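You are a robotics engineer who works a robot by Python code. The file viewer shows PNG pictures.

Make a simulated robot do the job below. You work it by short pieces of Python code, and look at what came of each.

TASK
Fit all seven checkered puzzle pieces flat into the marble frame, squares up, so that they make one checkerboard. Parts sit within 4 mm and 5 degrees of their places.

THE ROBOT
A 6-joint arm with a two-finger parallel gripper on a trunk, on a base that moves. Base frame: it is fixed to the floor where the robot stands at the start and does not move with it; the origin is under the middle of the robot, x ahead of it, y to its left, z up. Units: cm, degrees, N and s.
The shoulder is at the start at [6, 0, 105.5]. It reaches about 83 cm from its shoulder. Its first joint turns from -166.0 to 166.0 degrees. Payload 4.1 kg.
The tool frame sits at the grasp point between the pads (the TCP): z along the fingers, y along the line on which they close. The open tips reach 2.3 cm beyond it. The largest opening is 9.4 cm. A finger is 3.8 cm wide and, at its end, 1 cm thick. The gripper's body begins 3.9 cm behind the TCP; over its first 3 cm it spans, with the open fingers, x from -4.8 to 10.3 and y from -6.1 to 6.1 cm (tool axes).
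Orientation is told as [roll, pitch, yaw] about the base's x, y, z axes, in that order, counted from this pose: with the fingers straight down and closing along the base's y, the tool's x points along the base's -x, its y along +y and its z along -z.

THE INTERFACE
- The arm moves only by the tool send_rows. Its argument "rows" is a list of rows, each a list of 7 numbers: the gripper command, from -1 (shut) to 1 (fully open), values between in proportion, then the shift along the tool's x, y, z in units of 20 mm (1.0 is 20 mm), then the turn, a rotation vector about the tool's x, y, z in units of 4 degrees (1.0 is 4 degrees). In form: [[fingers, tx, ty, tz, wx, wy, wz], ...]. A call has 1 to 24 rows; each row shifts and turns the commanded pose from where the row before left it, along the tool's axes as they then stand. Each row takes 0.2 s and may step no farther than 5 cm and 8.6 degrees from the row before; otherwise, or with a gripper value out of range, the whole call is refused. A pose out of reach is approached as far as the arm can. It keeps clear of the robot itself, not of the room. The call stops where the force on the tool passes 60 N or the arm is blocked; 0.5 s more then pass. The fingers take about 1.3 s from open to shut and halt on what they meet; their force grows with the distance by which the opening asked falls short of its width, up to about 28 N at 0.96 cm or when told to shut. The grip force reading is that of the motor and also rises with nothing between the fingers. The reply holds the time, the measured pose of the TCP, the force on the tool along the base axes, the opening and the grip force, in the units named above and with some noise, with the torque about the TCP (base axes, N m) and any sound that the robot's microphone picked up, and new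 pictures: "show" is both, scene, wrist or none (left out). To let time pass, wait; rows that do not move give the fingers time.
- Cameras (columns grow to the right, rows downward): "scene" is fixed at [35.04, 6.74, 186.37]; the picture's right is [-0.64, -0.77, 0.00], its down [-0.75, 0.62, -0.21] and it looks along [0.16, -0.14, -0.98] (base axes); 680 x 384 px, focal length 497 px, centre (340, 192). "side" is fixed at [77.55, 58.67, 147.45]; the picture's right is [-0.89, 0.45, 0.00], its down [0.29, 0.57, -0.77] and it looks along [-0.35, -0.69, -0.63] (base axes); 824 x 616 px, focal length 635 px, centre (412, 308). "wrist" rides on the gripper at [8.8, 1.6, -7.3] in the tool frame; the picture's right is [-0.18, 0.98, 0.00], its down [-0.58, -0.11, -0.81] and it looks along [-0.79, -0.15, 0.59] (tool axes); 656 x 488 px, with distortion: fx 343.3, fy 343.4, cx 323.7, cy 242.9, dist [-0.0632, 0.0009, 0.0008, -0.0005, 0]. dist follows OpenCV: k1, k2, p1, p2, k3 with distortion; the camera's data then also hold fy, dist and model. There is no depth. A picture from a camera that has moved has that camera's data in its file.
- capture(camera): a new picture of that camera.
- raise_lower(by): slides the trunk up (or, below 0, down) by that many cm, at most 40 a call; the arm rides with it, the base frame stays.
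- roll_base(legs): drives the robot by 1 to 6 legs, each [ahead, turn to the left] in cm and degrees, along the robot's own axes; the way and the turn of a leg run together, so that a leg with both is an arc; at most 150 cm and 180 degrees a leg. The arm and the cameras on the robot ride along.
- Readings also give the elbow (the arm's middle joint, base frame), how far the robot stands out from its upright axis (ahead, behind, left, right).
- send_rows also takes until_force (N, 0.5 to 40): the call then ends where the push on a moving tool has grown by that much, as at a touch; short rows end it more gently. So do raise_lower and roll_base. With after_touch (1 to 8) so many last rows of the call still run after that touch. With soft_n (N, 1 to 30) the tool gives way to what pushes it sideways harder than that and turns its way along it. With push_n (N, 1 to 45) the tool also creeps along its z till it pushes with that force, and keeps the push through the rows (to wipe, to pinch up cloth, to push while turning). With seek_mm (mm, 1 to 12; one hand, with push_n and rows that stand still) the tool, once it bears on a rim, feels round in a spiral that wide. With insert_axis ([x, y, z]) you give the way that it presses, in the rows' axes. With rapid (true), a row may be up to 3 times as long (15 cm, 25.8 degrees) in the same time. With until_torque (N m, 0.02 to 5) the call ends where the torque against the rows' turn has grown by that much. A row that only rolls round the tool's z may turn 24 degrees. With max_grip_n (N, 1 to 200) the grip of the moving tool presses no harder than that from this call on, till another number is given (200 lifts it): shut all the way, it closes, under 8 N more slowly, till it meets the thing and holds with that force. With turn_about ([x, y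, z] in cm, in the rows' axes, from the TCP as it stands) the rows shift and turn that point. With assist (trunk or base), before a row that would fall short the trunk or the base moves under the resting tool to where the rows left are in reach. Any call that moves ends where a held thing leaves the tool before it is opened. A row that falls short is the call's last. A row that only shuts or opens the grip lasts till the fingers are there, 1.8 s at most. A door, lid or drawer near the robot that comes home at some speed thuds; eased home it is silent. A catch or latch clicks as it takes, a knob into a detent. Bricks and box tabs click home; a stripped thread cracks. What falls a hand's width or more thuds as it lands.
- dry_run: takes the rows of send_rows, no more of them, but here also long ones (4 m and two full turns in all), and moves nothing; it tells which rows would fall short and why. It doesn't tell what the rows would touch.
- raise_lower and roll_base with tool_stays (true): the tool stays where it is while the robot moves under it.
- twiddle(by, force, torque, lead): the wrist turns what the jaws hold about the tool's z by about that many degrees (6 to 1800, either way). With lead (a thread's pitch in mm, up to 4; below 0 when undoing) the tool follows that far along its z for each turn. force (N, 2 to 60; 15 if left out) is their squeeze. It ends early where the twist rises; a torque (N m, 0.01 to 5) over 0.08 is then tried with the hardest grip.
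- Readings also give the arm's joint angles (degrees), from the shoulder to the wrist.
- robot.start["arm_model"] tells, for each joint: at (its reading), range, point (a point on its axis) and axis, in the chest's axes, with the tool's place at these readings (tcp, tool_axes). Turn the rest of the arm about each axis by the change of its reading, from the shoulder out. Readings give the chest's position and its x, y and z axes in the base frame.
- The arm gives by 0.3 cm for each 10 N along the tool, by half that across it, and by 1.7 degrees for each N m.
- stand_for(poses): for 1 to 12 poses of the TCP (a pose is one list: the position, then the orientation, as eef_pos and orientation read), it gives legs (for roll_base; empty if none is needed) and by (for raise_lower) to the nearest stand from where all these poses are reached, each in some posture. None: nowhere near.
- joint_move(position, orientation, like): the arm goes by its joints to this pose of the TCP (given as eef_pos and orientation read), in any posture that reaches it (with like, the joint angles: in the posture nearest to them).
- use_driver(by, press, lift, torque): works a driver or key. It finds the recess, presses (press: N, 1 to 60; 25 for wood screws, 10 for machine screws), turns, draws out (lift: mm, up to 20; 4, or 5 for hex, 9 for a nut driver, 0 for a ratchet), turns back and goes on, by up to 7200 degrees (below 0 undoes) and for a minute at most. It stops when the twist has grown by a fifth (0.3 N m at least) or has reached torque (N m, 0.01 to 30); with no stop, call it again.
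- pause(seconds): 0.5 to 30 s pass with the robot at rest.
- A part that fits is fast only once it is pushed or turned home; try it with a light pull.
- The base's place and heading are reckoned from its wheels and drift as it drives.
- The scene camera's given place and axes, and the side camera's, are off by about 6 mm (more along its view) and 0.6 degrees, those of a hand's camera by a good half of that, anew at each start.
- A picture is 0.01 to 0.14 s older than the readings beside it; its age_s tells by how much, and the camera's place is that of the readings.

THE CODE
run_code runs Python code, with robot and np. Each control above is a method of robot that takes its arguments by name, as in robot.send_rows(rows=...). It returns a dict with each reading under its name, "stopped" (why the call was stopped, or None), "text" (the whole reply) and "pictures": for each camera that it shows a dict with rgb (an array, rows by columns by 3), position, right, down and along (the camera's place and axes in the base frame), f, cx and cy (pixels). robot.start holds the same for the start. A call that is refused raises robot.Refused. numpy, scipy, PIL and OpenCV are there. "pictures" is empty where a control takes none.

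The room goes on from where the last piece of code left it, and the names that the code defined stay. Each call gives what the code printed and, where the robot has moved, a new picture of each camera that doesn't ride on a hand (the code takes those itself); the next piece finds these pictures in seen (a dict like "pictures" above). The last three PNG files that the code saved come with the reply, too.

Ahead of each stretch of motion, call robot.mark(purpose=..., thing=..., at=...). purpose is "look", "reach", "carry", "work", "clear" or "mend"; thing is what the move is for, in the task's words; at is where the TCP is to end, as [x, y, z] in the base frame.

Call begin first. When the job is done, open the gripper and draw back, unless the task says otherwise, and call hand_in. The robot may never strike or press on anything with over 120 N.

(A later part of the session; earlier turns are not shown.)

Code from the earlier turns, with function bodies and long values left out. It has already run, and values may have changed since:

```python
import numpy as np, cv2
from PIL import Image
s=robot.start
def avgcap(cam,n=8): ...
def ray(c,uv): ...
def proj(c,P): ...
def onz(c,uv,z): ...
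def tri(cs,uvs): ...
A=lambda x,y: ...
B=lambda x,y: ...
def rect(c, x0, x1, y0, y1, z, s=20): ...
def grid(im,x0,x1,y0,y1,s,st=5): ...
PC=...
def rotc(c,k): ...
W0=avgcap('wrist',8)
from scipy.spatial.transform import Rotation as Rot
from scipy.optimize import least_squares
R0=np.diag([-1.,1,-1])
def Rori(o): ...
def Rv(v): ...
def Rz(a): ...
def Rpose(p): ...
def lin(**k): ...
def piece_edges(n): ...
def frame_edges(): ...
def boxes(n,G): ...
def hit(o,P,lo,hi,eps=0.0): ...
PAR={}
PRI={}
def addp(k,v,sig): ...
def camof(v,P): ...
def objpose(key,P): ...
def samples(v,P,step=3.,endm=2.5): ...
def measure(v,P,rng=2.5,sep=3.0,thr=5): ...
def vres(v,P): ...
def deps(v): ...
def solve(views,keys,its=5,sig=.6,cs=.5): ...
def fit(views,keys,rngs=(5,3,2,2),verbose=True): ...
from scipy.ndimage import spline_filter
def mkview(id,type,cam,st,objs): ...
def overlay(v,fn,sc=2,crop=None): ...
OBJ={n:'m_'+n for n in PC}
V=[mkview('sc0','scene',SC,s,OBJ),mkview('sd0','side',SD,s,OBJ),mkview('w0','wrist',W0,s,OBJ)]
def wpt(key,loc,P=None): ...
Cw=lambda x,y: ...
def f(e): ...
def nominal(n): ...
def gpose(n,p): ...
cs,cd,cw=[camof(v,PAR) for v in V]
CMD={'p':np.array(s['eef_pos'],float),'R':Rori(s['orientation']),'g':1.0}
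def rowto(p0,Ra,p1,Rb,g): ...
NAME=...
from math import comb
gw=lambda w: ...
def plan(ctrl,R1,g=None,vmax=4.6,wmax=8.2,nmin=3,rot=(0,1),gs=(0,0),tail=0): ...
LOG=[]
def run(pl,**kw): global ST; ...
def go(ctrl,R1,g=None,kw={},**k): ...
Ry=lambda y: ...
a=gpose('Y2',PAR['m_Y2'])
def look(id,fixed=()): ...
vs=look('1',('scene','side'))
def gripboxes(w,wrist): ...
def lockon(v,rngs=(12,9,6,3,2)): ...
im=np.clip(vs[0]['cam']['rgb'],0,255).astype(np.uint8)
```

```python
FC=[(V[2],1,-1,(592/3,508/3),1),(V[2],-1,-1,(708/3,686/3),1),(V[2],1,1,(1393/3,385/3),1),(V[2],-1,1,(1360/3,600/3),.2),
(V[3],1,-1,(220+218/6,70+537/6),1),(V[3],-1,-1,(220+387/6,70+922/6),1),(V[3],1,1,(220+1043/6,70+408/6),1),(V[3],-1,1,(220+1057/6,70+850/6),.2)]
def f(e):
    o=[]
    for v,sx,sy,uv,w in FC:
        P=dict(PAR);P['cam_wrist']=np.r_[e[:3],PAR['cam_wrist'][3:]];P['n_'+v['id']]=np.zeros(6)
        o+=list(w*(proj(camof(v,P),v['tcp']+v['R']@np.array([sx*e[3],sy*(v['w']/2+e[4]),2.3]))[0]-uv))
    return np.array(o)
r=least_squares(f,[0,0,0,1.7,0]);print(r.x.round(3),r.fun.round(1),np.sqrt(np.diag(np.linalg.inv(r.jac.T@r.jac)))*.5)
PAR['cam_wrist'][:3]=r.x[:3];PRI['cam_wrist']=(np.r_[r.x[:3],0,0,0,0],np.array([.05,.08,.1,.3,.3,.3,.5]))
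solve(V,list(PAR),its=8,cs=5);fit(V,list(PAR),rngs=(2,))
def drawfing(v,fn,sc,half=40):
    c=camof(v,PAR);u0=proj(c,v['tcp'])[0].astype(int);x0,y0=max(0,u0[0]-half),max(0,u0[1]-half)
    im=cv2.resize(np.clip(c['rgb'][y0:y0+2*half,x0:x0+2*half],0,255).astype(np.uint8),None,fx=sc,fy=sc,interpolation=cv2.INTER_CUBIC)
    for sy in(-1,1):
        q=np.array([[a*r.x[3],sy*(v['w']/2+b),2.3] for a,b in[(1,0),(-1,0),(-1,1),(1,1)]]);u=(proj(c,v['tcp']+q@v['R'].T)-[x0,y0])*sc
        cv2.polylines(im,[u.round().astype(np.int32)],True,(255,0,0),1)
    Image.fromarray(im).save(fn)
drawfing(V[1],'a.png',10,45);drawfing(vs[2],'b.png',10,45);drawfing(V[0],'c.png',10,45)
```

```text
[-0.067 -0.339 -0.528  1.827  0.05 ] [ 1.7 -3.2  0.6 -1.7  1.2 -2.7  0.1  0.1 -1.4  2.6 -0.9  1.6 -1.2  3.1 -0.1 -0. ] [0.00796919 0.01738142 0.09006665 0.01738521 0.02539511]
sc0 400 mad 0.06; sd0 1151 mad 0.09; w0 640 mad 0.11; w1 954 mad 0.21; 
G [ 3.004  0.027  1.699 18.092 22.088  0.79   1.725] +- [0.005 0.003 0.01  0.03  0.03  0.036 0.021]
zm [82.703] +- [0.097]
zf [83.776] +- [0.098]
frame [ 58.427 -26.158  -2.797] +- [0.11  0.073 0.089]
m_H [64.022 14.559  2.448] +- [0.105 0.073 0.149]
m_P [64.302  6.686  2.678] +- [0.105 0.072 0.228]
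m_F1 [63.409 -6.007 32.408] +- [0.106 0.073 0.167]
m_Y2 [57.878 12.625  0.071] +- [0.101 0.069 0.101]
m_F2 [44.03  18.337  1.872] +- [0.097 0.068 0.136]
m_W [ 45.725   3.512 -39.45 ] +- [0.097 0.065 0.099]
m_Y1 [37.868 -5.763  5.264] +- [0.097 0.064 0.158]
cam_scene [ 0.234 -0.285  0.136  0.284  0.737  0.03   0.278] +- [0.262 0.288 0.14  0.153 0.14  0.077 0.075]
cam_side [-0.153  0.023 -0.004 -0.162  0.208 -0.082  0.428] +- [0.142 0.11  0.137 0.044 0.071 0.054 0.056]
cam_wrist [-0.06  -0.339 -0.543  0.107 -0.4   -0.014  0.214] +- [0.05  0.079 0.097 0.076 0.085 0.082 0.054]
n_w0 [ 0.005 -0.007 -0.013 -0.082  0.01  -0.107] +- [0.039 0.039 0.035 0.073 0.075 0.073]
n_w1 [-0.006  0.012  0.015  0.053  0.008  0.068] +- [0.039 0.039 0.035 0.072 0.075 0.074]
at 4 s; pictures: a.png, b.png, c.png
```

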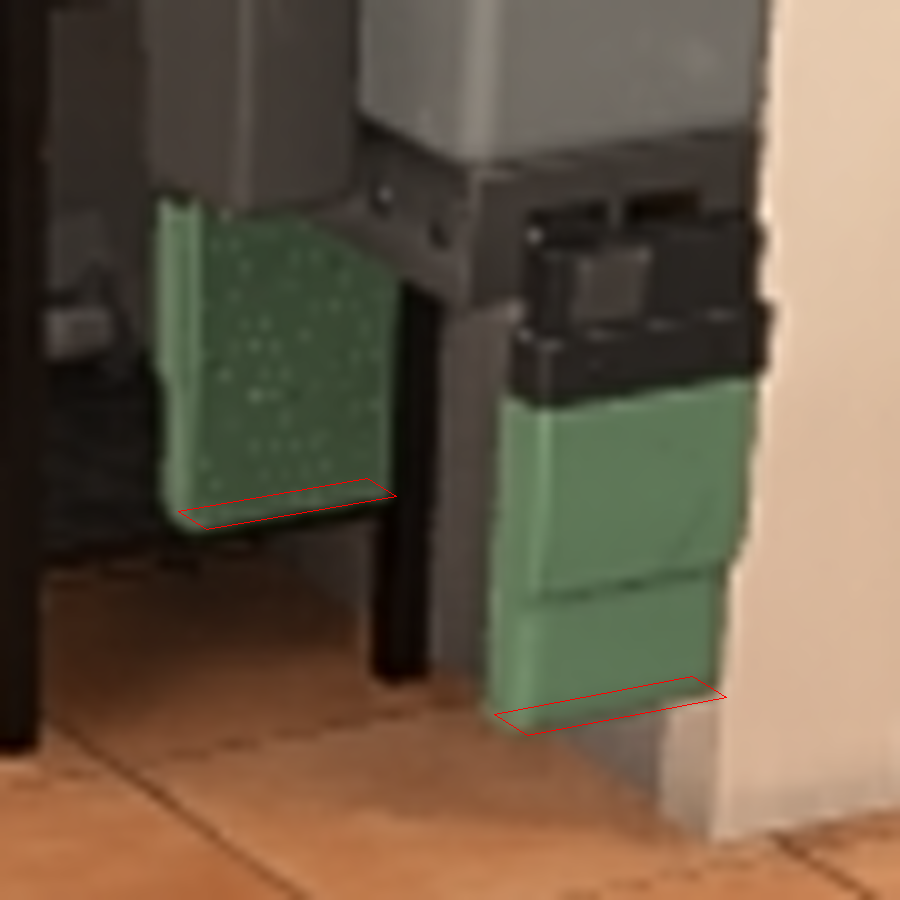

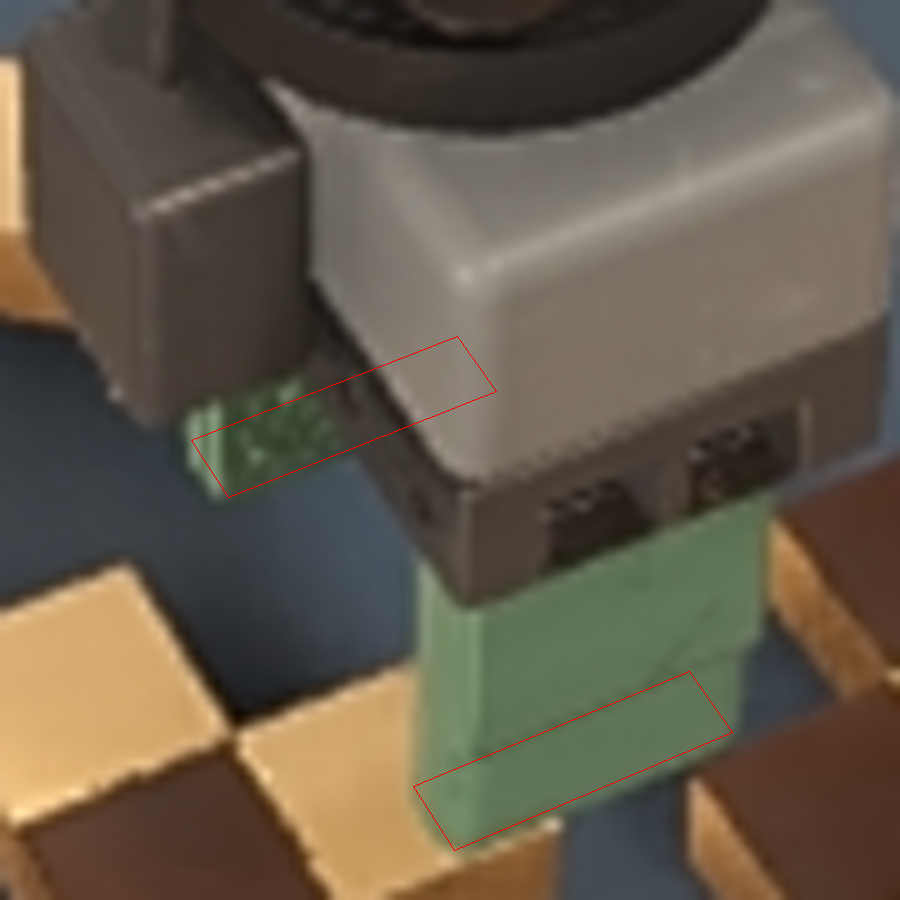

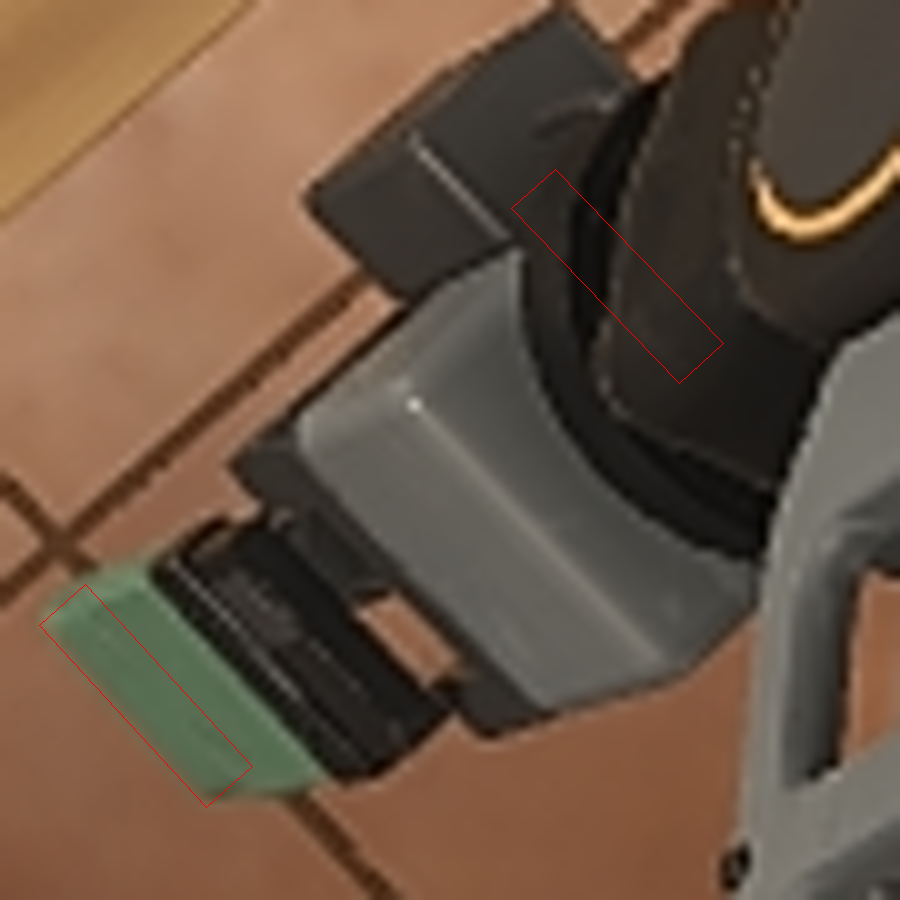

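```python
M0=R0@np.stack([W0['right'],W0['down'],W0['along']],1);u_,_,vt_=np.linalg.svd(M0);M0=u_@vt_;T0=np.array([8.8,1.6,-7.3])
def camof(v,P):
    c=v['cam'];e=P['cam_'+v['type']]
    if v['type']=='wrist':
        n=P['n_'+v['id']];R=Rv(n[3:])@v['R'];pos=v['tcp']+n[:3]+R@(T0+M0@e[:3]);M=R@M0@Rv(e[3:6])
    else:
        M=np.stack([c['right'],c['down'],c['along']],1);u,_,vt=np.linalg.svd(M);M=u@vt;pos=c['position']+M@e[:3];M=M@Rv(e[3:6])
    o={k:c[k] for k in('f','cx','cy','fy','dist','rgb') if k in c};o.update(position=pos,right=M[:,0],down=M[:,1],along=M[:,2]);return o
for it in range(2):
    r=least_squares(f,[0,0,0,1.7,0]);print(r.x.round(3),r.fun.round(1),np.sqrt(np.diag(np.linalg.inv(r.jac.T@r.jac)))*.5)
    PAR['cam_wrist'][:3]=r.x[:3];PRI['cam_wrist']=(np.r_[r.x[:3],0,0,0,0],np.array([.05,.08,.1,.3,.3,.3,.5]))
    solve(V,list(PAR),its=8,cs=5)
fit(V,list(PAR),rngs=(2,))
drawfing(V[1],'a.png',10,45);drawfing(vs[2],'b.png',10,45);drawfing(V[0],'c.png',10,45)
```

```text
[-0.21  -0.217 -0.413  1.83   0.044] [ 0.2 -0.5 -0.5  0.7 -0.2  0.2 -0.1  0.6  0.1 -0.3  0.1 -0.4  0.2  0.3  0.1 -0.4] [0.00795441 0.0172861  0.08939221 0.01728542 0.02520551]
[-0.178 -0.227 -0.409  1.823  0.046] [ 0.2 -0.1 -0.4  0.7 -0.2 -0.2 -0.   0.5 -0.  -0.   0.2 -0.5  0.2  0.2  0.1 -0.5] [0.00790457 0.01723117 0.08936438 0.01725099 0.02521764]
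sc0 400 mad 0.06; sd0 1151 mad 0.09; w0 648 mad 0.12; w1 952 mad 0.21; 
G [ 3.001  0.027  1.697 18.072 22.063  0.791  1.723] +- [0.005 0.003 0.01  0.03  0.03  0.036 0.021]
zm [82.743] +- [0.097]
zf [83.816] +- [0.097]
frame [ 58.375 -26.171  -2.921] +- [0.11  0.073 0.089]
m_H [64.056 14.478  2.323] +- [0.105 0.073 0.148]
m_P [64.318  6.613  2.555] +- [0.105 0.072 0.23 ]
m_F1 [63.399 -6.061 32.299] +- [0.106 0.073 0.167]
m_Y2 [57.913 12.557 -0.032] +- [0.101 0.069 0.102]
m_F2 [44.086 18.29   1.763] +- [0.097 0.068 0.136]
m_W [ 45.753   3.47  -39.532] +- [0.097 0.065 0.099]
m_Y1 [37.881 -5.775  5.184] +- [0.097 0.064 0.156]
cam_scene [ 0.298 -0.336  0.228  0.27   0.717  0.15   0.289] +- [0.262 0.288 0.14  0.153 0.14  0.077 0.076]
cam_side [-0.359 -0.019  0.079 -0.165  0.324 -0.025  0.424] +- [0.142 0.11  0.137 0.044 0.071 0.054 0.056]
cam_wrist [-0.169 -0.229 -0.43   0.038 -0.563  0.09   0.206] +- [0.05  0.079 0.097 0.076 0.085 0.082 0.054]
n_w0 [ 0.018  0.     0.018 -0.049  0.009 -0.042] +- [0.039 0.039 0.035 0.073 0.075 0.073]
n_w1 [-0.02   0.006 -0.016  0.016  0.    -0.021] +- [0.039 0.039 0.035 0.072 0.075 0.074]
at 4 s; pictures: a.png, b.png, c.png
```

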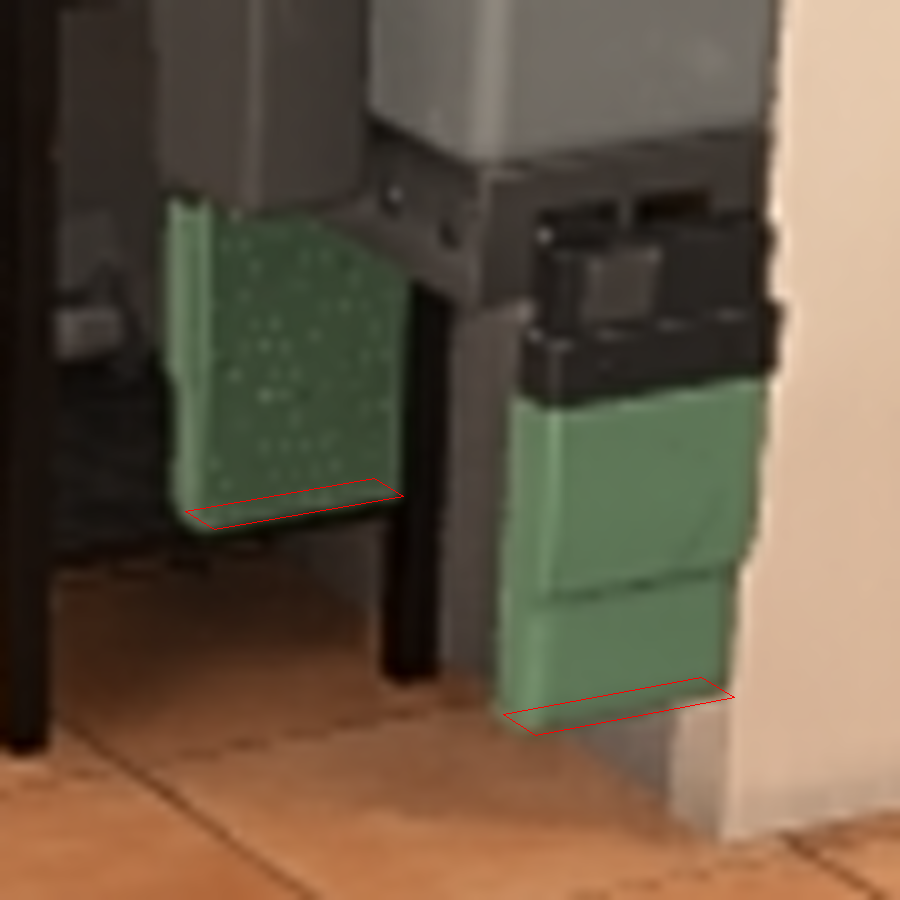

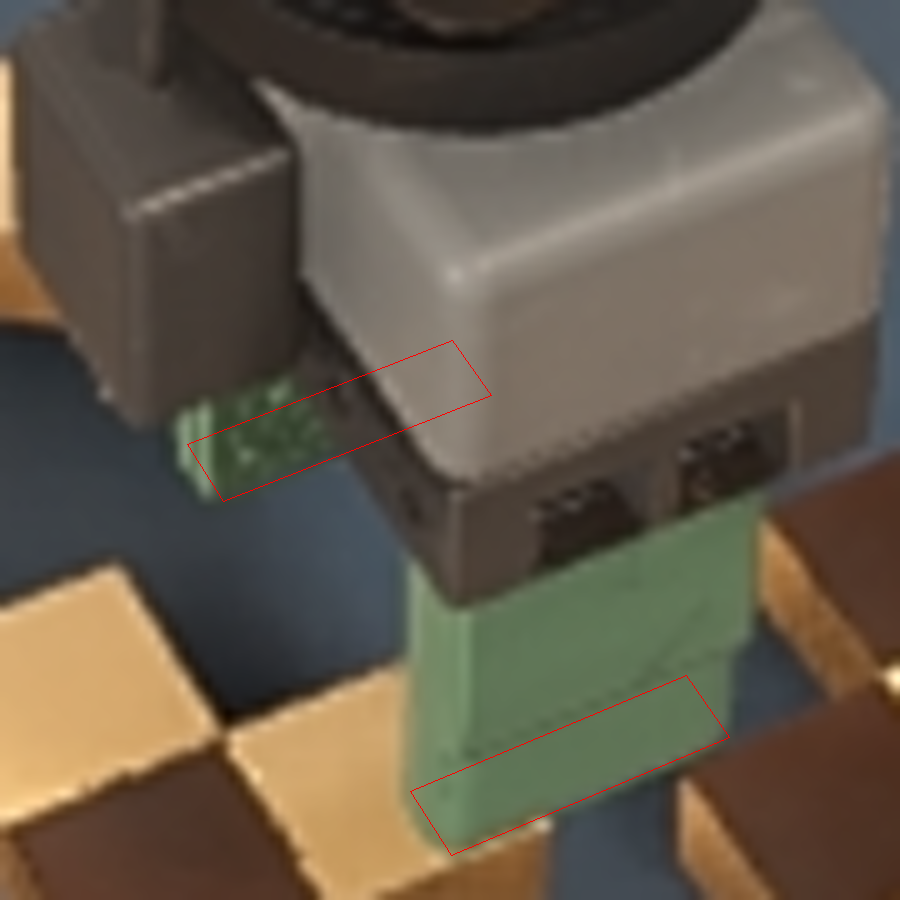

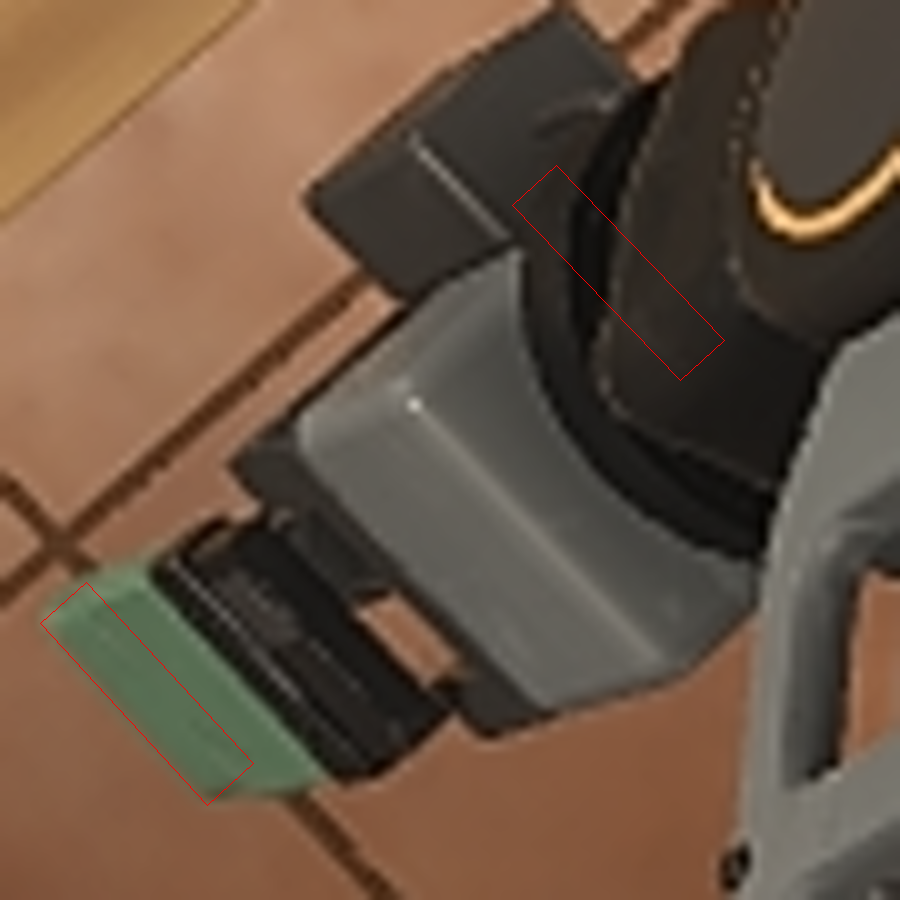

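```python
def mkview(id,type,cam,st,objs):
    v=dict(id=id,type=type,cam=cam,tcp=np.array(st['eef_pos']),R=Rori(st['orientation']),w=st['grip_width'],elbow=st['elbow'],objs=dict(objs),cmd=dict(CMD))
    v['sp']=[spline_filter(np.asarray(cam['rgb'],float)[...,i],3).astype(np.float32) for i in range(3)]
    if type=='wrist': addp('n_'+id,np.zeros(6),[.06]*3+[.12]*3)
    return v
def toolest(v):
    n=PAR['n_'+v['id']];return v['tcp']+n[:3],Rv(n[3:])@v['R']
eul=lambda R:Rot.from_matrix(R@R0).as_euler('xyz',degrees=True)
def grasp(n,depth,off=(0,0,0),dori=(0,0,0)):
    a=gpose(n,PAR['m_'+n]);p=np.array([a[0],a[1],PAR['zm'][0]+PAR['G'][2]-depth+2.3])+off
    robot.mark(purpose='reach',thing=NAME[n],at=p.round(2).tolist())
    rows,pts,R1,g=plan([[p[0],p[1],(p[2]+CMD['p'][2])/2],p],Rori(np.array([0,0,a[2]])+dori),vmax=1.6,rot=(0,.6))
    run((rows+[[g,0,0,0,0,0,0],[-1,0,0,0,0,0,0]],pts,R1,-1.))
grasp('Y2',1.2,(-.06,-.06,-.03))
def held(n,id,init):
    k='h_'+n+'_'+id;addp(k,init,[.5,.5,.5,3,2,2]);OBJ[n]=k;return k
k=held('Y2','2',objpose('m_Y2',PAR))
vs=look('2',('side',));fit(vs,['n_w2',k],rngs=(8,5,3,2));print(objpose('m_Y2',PAR));print(toolest(vs[0])[0],eul(toolest(vs[0])[1]))
overlay(vs[0],'a.png',3,(0,0,656,330))
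```

```text
6 rows; cmd [54.1  15.5  85.51] [ 0.    0.   -0.03] | at [54.26, 15.58, 85.47] [-0.3, -0.1, -0.2] F [0.2, -0.1, 0.1] M [-0.03, 0.02, 0.0] w 2.86 27.6 stopped None
{'mean force': [0.08, 0.08, 0.07], "joints allow a turn about the tool's z of": [150.0, -190.0]}
w2 826 mad 0.27; side2 826 mad 0.09; 
n_w2 [-0.023  0.013  0.07   0.071  0.111  0.105] +- [0.003 0.002 0.006 0.03  0.043 0.017]
h_Y2_2 [57.885 12.568 84.424 -0.264 -0.019  0.197] +- [0.017 0.006 0.015 0.137 0.108 0.12 ]
[57.91309581 12.55717879 84.44006733 -0.03184599  0.          0.        ]
[54.23741996 15.59293278 85.53971502] [-0.22962415  0.0112244  -0.09493952]
at 6 s; pictures: scene, side, a.png
```

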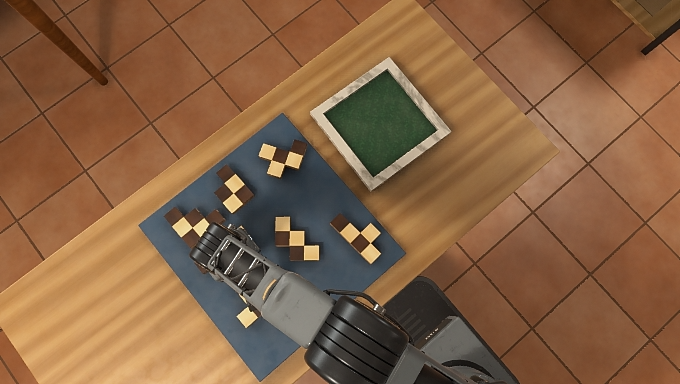

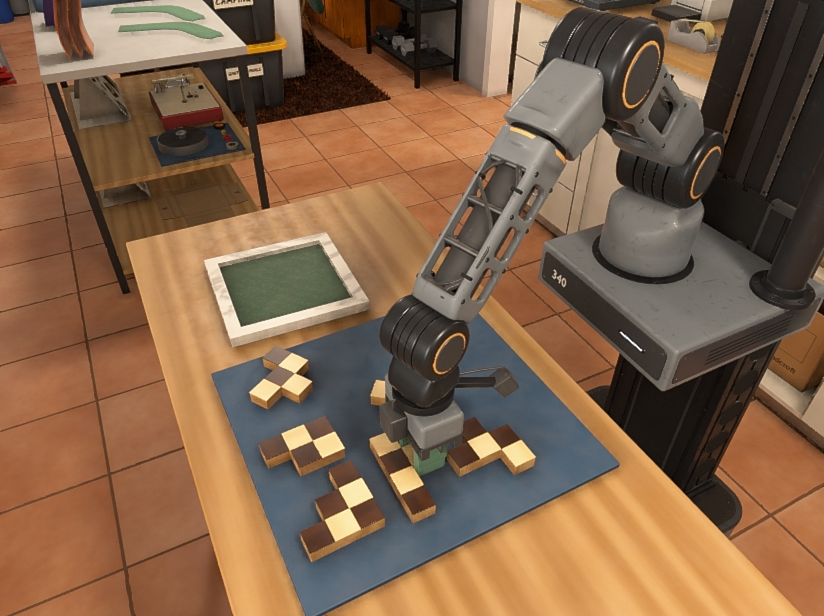

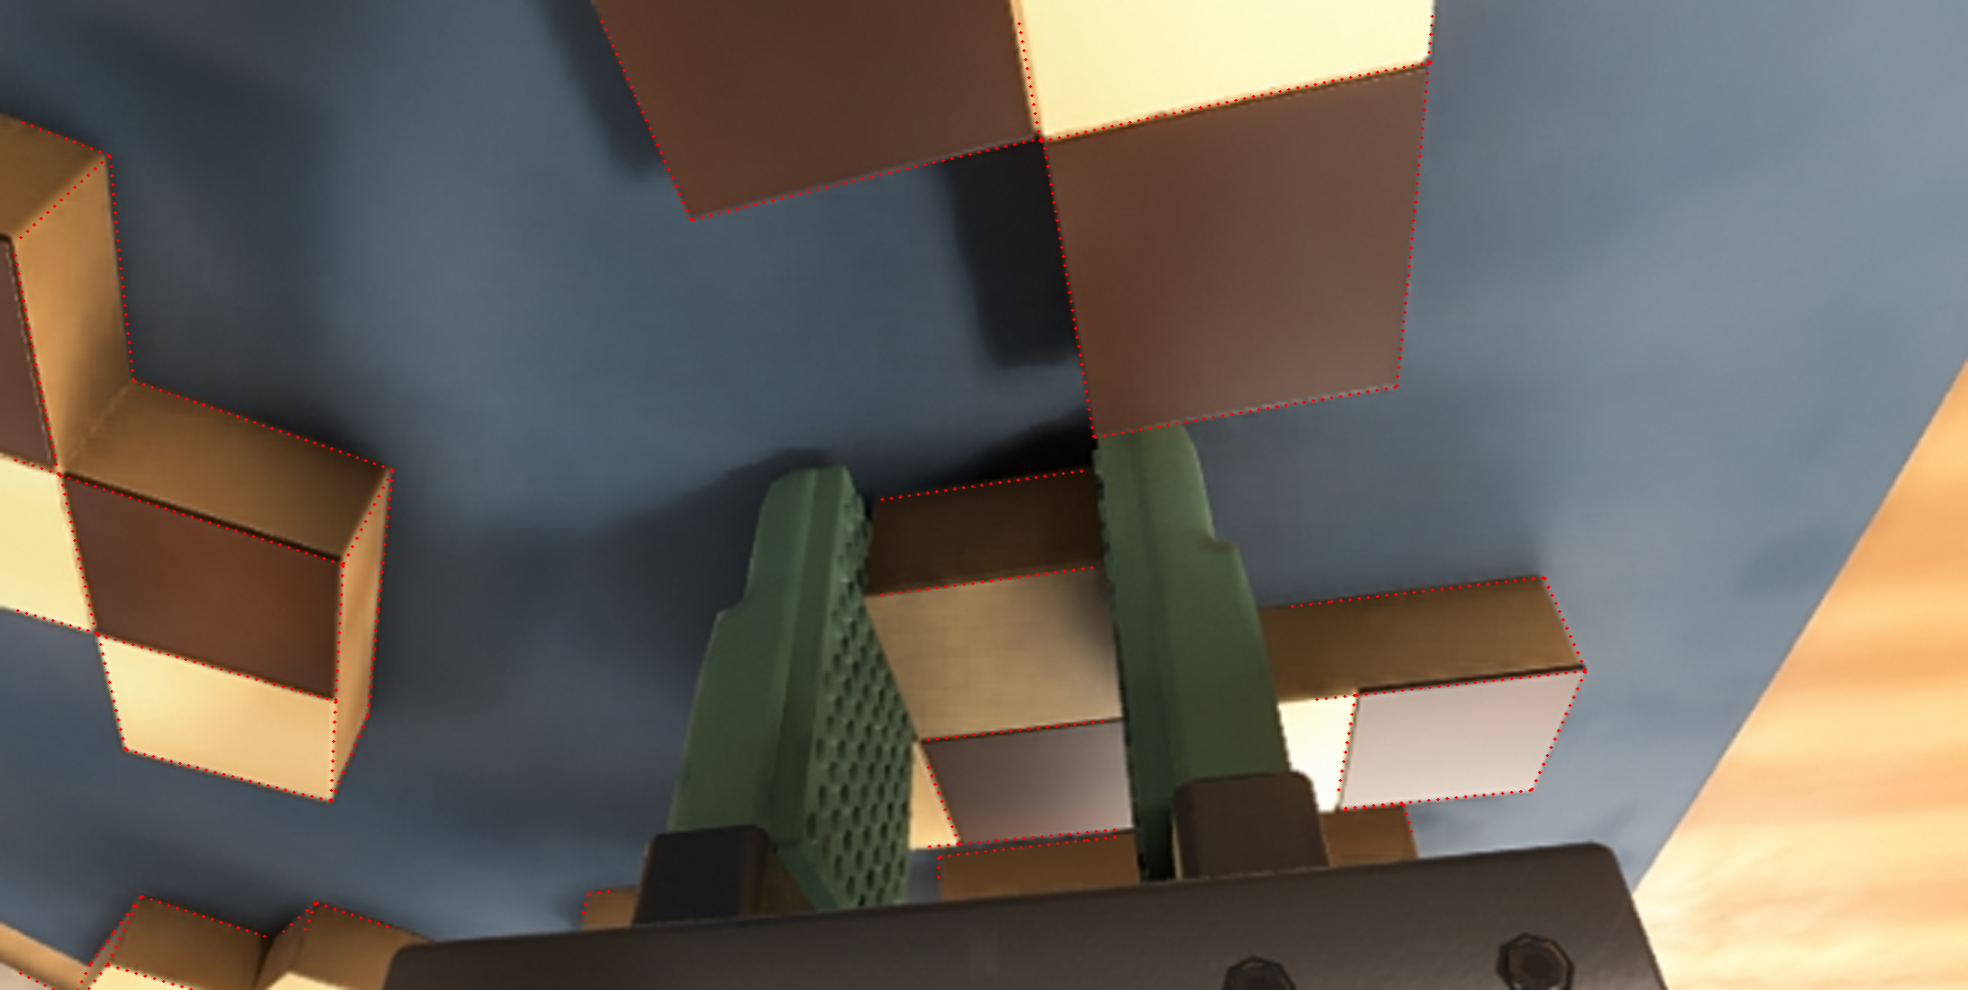

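```python
GN=['c','g','hp','Li','Lo','df','hf','gt','gi','gd']
def lin(**k):
    v=np.zeros(len(GN))
    for a,b in k.items(): v[GN.index(a)]=b
    return v
def piece_edges(n):
    cs=PC[n];E=[];Z=lin();Zb=lin(hp=-1);seenv=set()
    for (i,j),dark in cs.items():
        for d in [(1,0),(0,1),(-1,0),(0,-1)]:
            t=(-d[1],d[0])
            def tile(gn): return tuple(np.array([lin(c=i+d[0]/2+s*t[0]/2,**{gn:-d[0]-s*t[0]}),lin(c=j+d[1]/2+s*t[1]/2,**{gn:-d[1]-s*t[1]}),Z]) for s in(-1,1))
            if (i+d[0],j+d[1]) in cs:
                if not dark: E.append(('in',)+tile('gi'))
            else:
                ends=[]
                for s in(-1,1):
                    a=(i+s*t[0],j+s*t[1]) in cs; b=(i+s*t[0]+d[0],j+s*t[1]+d[1]) in cs
                    e=-1 if not a else (1 if b else 0)
                    X=lin(c=i+d[0]/2+s*t[0]/2,g=-d[0]+e*s*t[0]);Y=lin(c=j+d[1]/2+s*t[1]/2,g=-d[1]+e*s*t[1])
                    ends.append((X,Y))
                    if e==-1 and (X[0],Y[0]) not in seenv:
                        seenv.add((X[0],Y[0]));E.append(('vert',np.array([X,Y,Z]),np.array([X,Y,Zb])))
                E.append(('topd' if dark else 'top',)+tile('gd' if dark else 'gt'))
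                E.append(('bot',)+tuple(np.array([X,Y,Zb]) for X,Y in ends))
    return E
EDG={n:piece_edges(n) for n in PC};EDG['frame']=frame_edges()
_boxes=boxes
def boxes(n,G): return _boxes(n,G[:7])
g0=PAR['G'];addp('G',[3,.03,1.7,18.06,22.06,.8,1.7,.03,.02,.03],[.1,.1,.3,1,1,.5,.5,.1,.1,.1]);PAR['G'][:7]=g0
PAR['cam_wrist']=np.r_[PAR['cam_wrist'],0,0,0,0];PRI['cam_wrist']=(np.r_[PRI['cam_wrist'][0],0,0,0,0],np.r_[PRI['cam_wrist'][1],1,1,1,.5])
_camof=camof
def camof(v,P):
    o=_camof(v,P)
    if v['type']=='wrist':
        e=P['cam_wrist'];o['f']+=e[7];o['fy']+=e[7];o['cx']+=e[8];o['cy']+=e[9];o['dist']=o['dist']+np.array([e[10]*.01,0,0,0,0])
    return o
V+=vs
fit(V,list(PAR),rngs=(3,2))
for v in V:
    r_=vres(v,PAR);print(v['id'],{str(k):round(float(np.median(abs(r_[v['S']['kind']==k]))),2) for k in set(v['S']['kind'])})
```

```text
sc0 403 mad 0.06; sd0 1145 mad 0.08; w0 649 mad 0.11; w1 948 mad 0.18; w2 805 mad 0.24; side2 828 mad 0.07; 
G [ 3.004  0.059  1.75  18.034 22.072  0.803  1.727  0.017 -0.013  0.029] +- [0.005 0.005 0.009 0.031 0.032 0.028 0.016 0.003 0.003 0.002]
zm [82.658] +- [0.093]
zf [83.793] +- [0.094]
frame [ 58.419 -26.169  -2.878] +- [0.113 0.085 0.088]
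m_H [64.071 14.479  2.336] +- [0.101 0.069 0.126]
m_P [64.342  6.612  2.697] +- [0.102 0.071 0.186]
m_F1 [63.422 -6.057 32.243] +- [0.105 0.075 0.143]
m_Y2 [57.942 12.552  0.035] +- [0.098 0.066 0.102]
m_F2 [44.102 18.286  1.746] +- [0.095 0.063 0.093]
m_W [ 45.775   3.459 -39.486] +- [0.097 0.064 0.094]
m_Y1 [37.907 -5.787  5.185] +- [0.1   0.066 0.159]
cam_scene [ 0.296 -0.384  0.257  0.256  0.708  0.112  0.179] +- [0.26  0.285 0.164 0.151 0.141 0.079 0.077]
cam_side [-0.35   0.018  0.088 -0.158  0.302 -0.045  0.267] +- [0.131 0.105 0.139 0.04  0.068 0.055 0.051]
cam_wrist [-0.169 -0.228 -0.435 -0.002 -0.524  0.062 -0.034  0.78   0.099  0.385 -0.114] +- [0.049 0.078 0.095 0.127 0.091 0.075 0.062 0.512 0.5   0.709 0.073]
n_w0 [ 0.015 -0.002  0.015 -0.052 -0.037 -0.038] +- [0.039 0.039 0.035 0.069 0.07  0.07 ]
n_w1 [-0.015  0.006 -0.033 -0.012 -0.023 -0.051] +- [0.033 0.033 0.03  0.064 0.065 0.065]
h_Y2_2 [57.916 12.544 84.36  -0.116  0.162  0.612] +- [0.099 0.066 0.094 0.153 0.121 0.165]
n_w2 [-0.004  0.006  0.046  0.045  0.093  0.046] +- [0.033 0.033 0.032 0.07  0.072 0.067]
sc0 {'bot': 0.25, 'topd': 0.1, 'top': 0.07, 'in': 0.06, 'fti': 0.04, 'fto': 0.05}
sd0 {'bot': 0.08, 'fbo': 0.06, 'vert': 0.13, 'topd': 0.17, 'top': 0.08, 'in': 0.08, 'fti': 0.03, 'fto': 0.07, 'fbi': 0.07}
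w0 {'bot': 0.11, 'fbo': 0.26, 'vert': 0.2, 'topd': 0.18, 'top': 0.09, 'in': 0.07, 'fti': 0.12, 'fto': 0.08, 'fbi': 0.92}
w1 {'bot': 0.3, 'fbo': 0.06, 'vert': 0.31, 'topd': 0.2, 'top': 0.1, 'in': 0.23, 'fti': 0.11, 'fto': 0.12}
w2 {'bot': 0.4, 'fbo': 0.1, 'vert': 0.49, 'topd': 0.27, 'top': 0.12, 'in': 0.18, 'fto': 0.16}
side2 {'bot': 0.08, 'fbo': 0.06, 'vert': 0.11, 'topd': 0.14, 'top': 0.08, 'in': 0.07, 'fti': 0.03, 'fto': 0.08, 'fbi': 0.07}
at 6 s; pictures: none, as the robot has not moved
```

```python
v=V[4]
overlay(v,'a.png',8,(0,30,150,200))
im=np.clip(v['cam']['rgb'],0,255).astype(np.uint8)
Image.fromarray(im[0:160,300:490]).resize((1520,1280),Image.BICUBIC).save('b.png')
overlay(v,'c.png',6,(280,140,540,300))
S=v['S'];r_=vres(v,PAR)
for n in ('W','F2','Y2'):
    for e in sorted(set(S['ei'][S['n']==n])):
        m=(S['n']==n)&(S['ei']==e);print(n,S['kind'][m][0],m.sum(),S['u'][m].mean(0).round(0),(-np.median(r_[m])*S['nr'][m].mean(0)).round(2),r_[m].std().round(2))
```

```text
W vert 13 [21. 65.] [-0.91 -0.99] 0.78
W topd 24 [ 12. 121.] [ 0.38 -0.07] 0.11
W bot 24 [40. 89.] [-1.03  0.11] 0.18
W bot 11 [20. 45.] [ 0.02 -0.07] 0.31
W top 9 [ 17. 207.] [-0.02  0.08] 0.05
W in 17 [ 26. 185.] [-0.15  0.03] 0.12
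W in 5 [ 12. 155.] [-0.23  0.73] 0.17
W vert 9 [120. 175.] [-0.44 -0.23] 0.11
W topd 14 [113. 211.] [-0.09 -0.  ] 0.17
W bot 12 [128. 182.] [0. 0.] 0.11
W topd 31 [ 68. 173.] [ 0.63 -2.01] 0.06
W bot 29 [ 87. 141.] [-0.01  0.02] 0.4
W vert 6 [118. 247.] [0.33 0.14] 0.08
W top 23 [ 76. 259.] [ 0.01 -0.05] 0.07
W top 7 [112. 246.] [0.08 0.  ] 0.05
W bot 11 [124. 220.] [0.25 0.02] 0.1
W in 27 [ 72. 222.] [-0.08  0.28] 0.11
W top 12 [ 37. 231.] [-0.12  0.03] 0.09
F2 in 43 [410.  34.] [-0. -0.] 0.34
F2 top 5 [477.  11.] [-0.41 -0.04] 0.13
F2 in 14 [342.  26.] [-0.71  0.13] 0.67
F2 topd 38 [288.  59.] [-0.09 -0.38] 0.45
F2 topd 24 [215.  39.] [ 0.05 -0.02] 0.13
F2 topd 33 [415. 137.] [0.05 0.28] 0.74
F2 topd 35 [471.  75.] [-0.03 -0.  ] 0.16
F2 topd 30 [356.  94.] [ 0.23 -0.04] 0.31
Y2 top 1 [311. 282.] [0.09 1.03] 0.0
Y2 in 9 [314. 267.] [ 0.03 -0.01] 0.09
Y2 in 11 [449. 249.] [0.12 0.02] 0.07
Y2 top 4 [444. 232.] [0.01 0.12] 0.1
Y2 bot 4 [436. 201.] [-0.02 -0.19] 0.06
Y2 topd 14 [489. 265.] [0.05 0.47] 0.09
Y2 vert 10 [521. 208.] [ 0.01 -0.  ] 0.34
Y2 topd 13 [520. 243.] [-0.04 -0.02] 0.16
Y2 topd 24 [491. 227.] [-0.   -0.01] 0.1
Y2 bot 23 [478. 196.] [-0.05 -0.44] 0.12
Y2 in 20 [340. 244.] [-0.03 -0.32] 0.13
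Y2 top 24 [327. 194.] [0.02 0.18] 0.1
Y2 bot 23 [327. 161.] [-0.07 -0.51] 0.28
at 6 s; pictures: a.png, b.png, c.png
```

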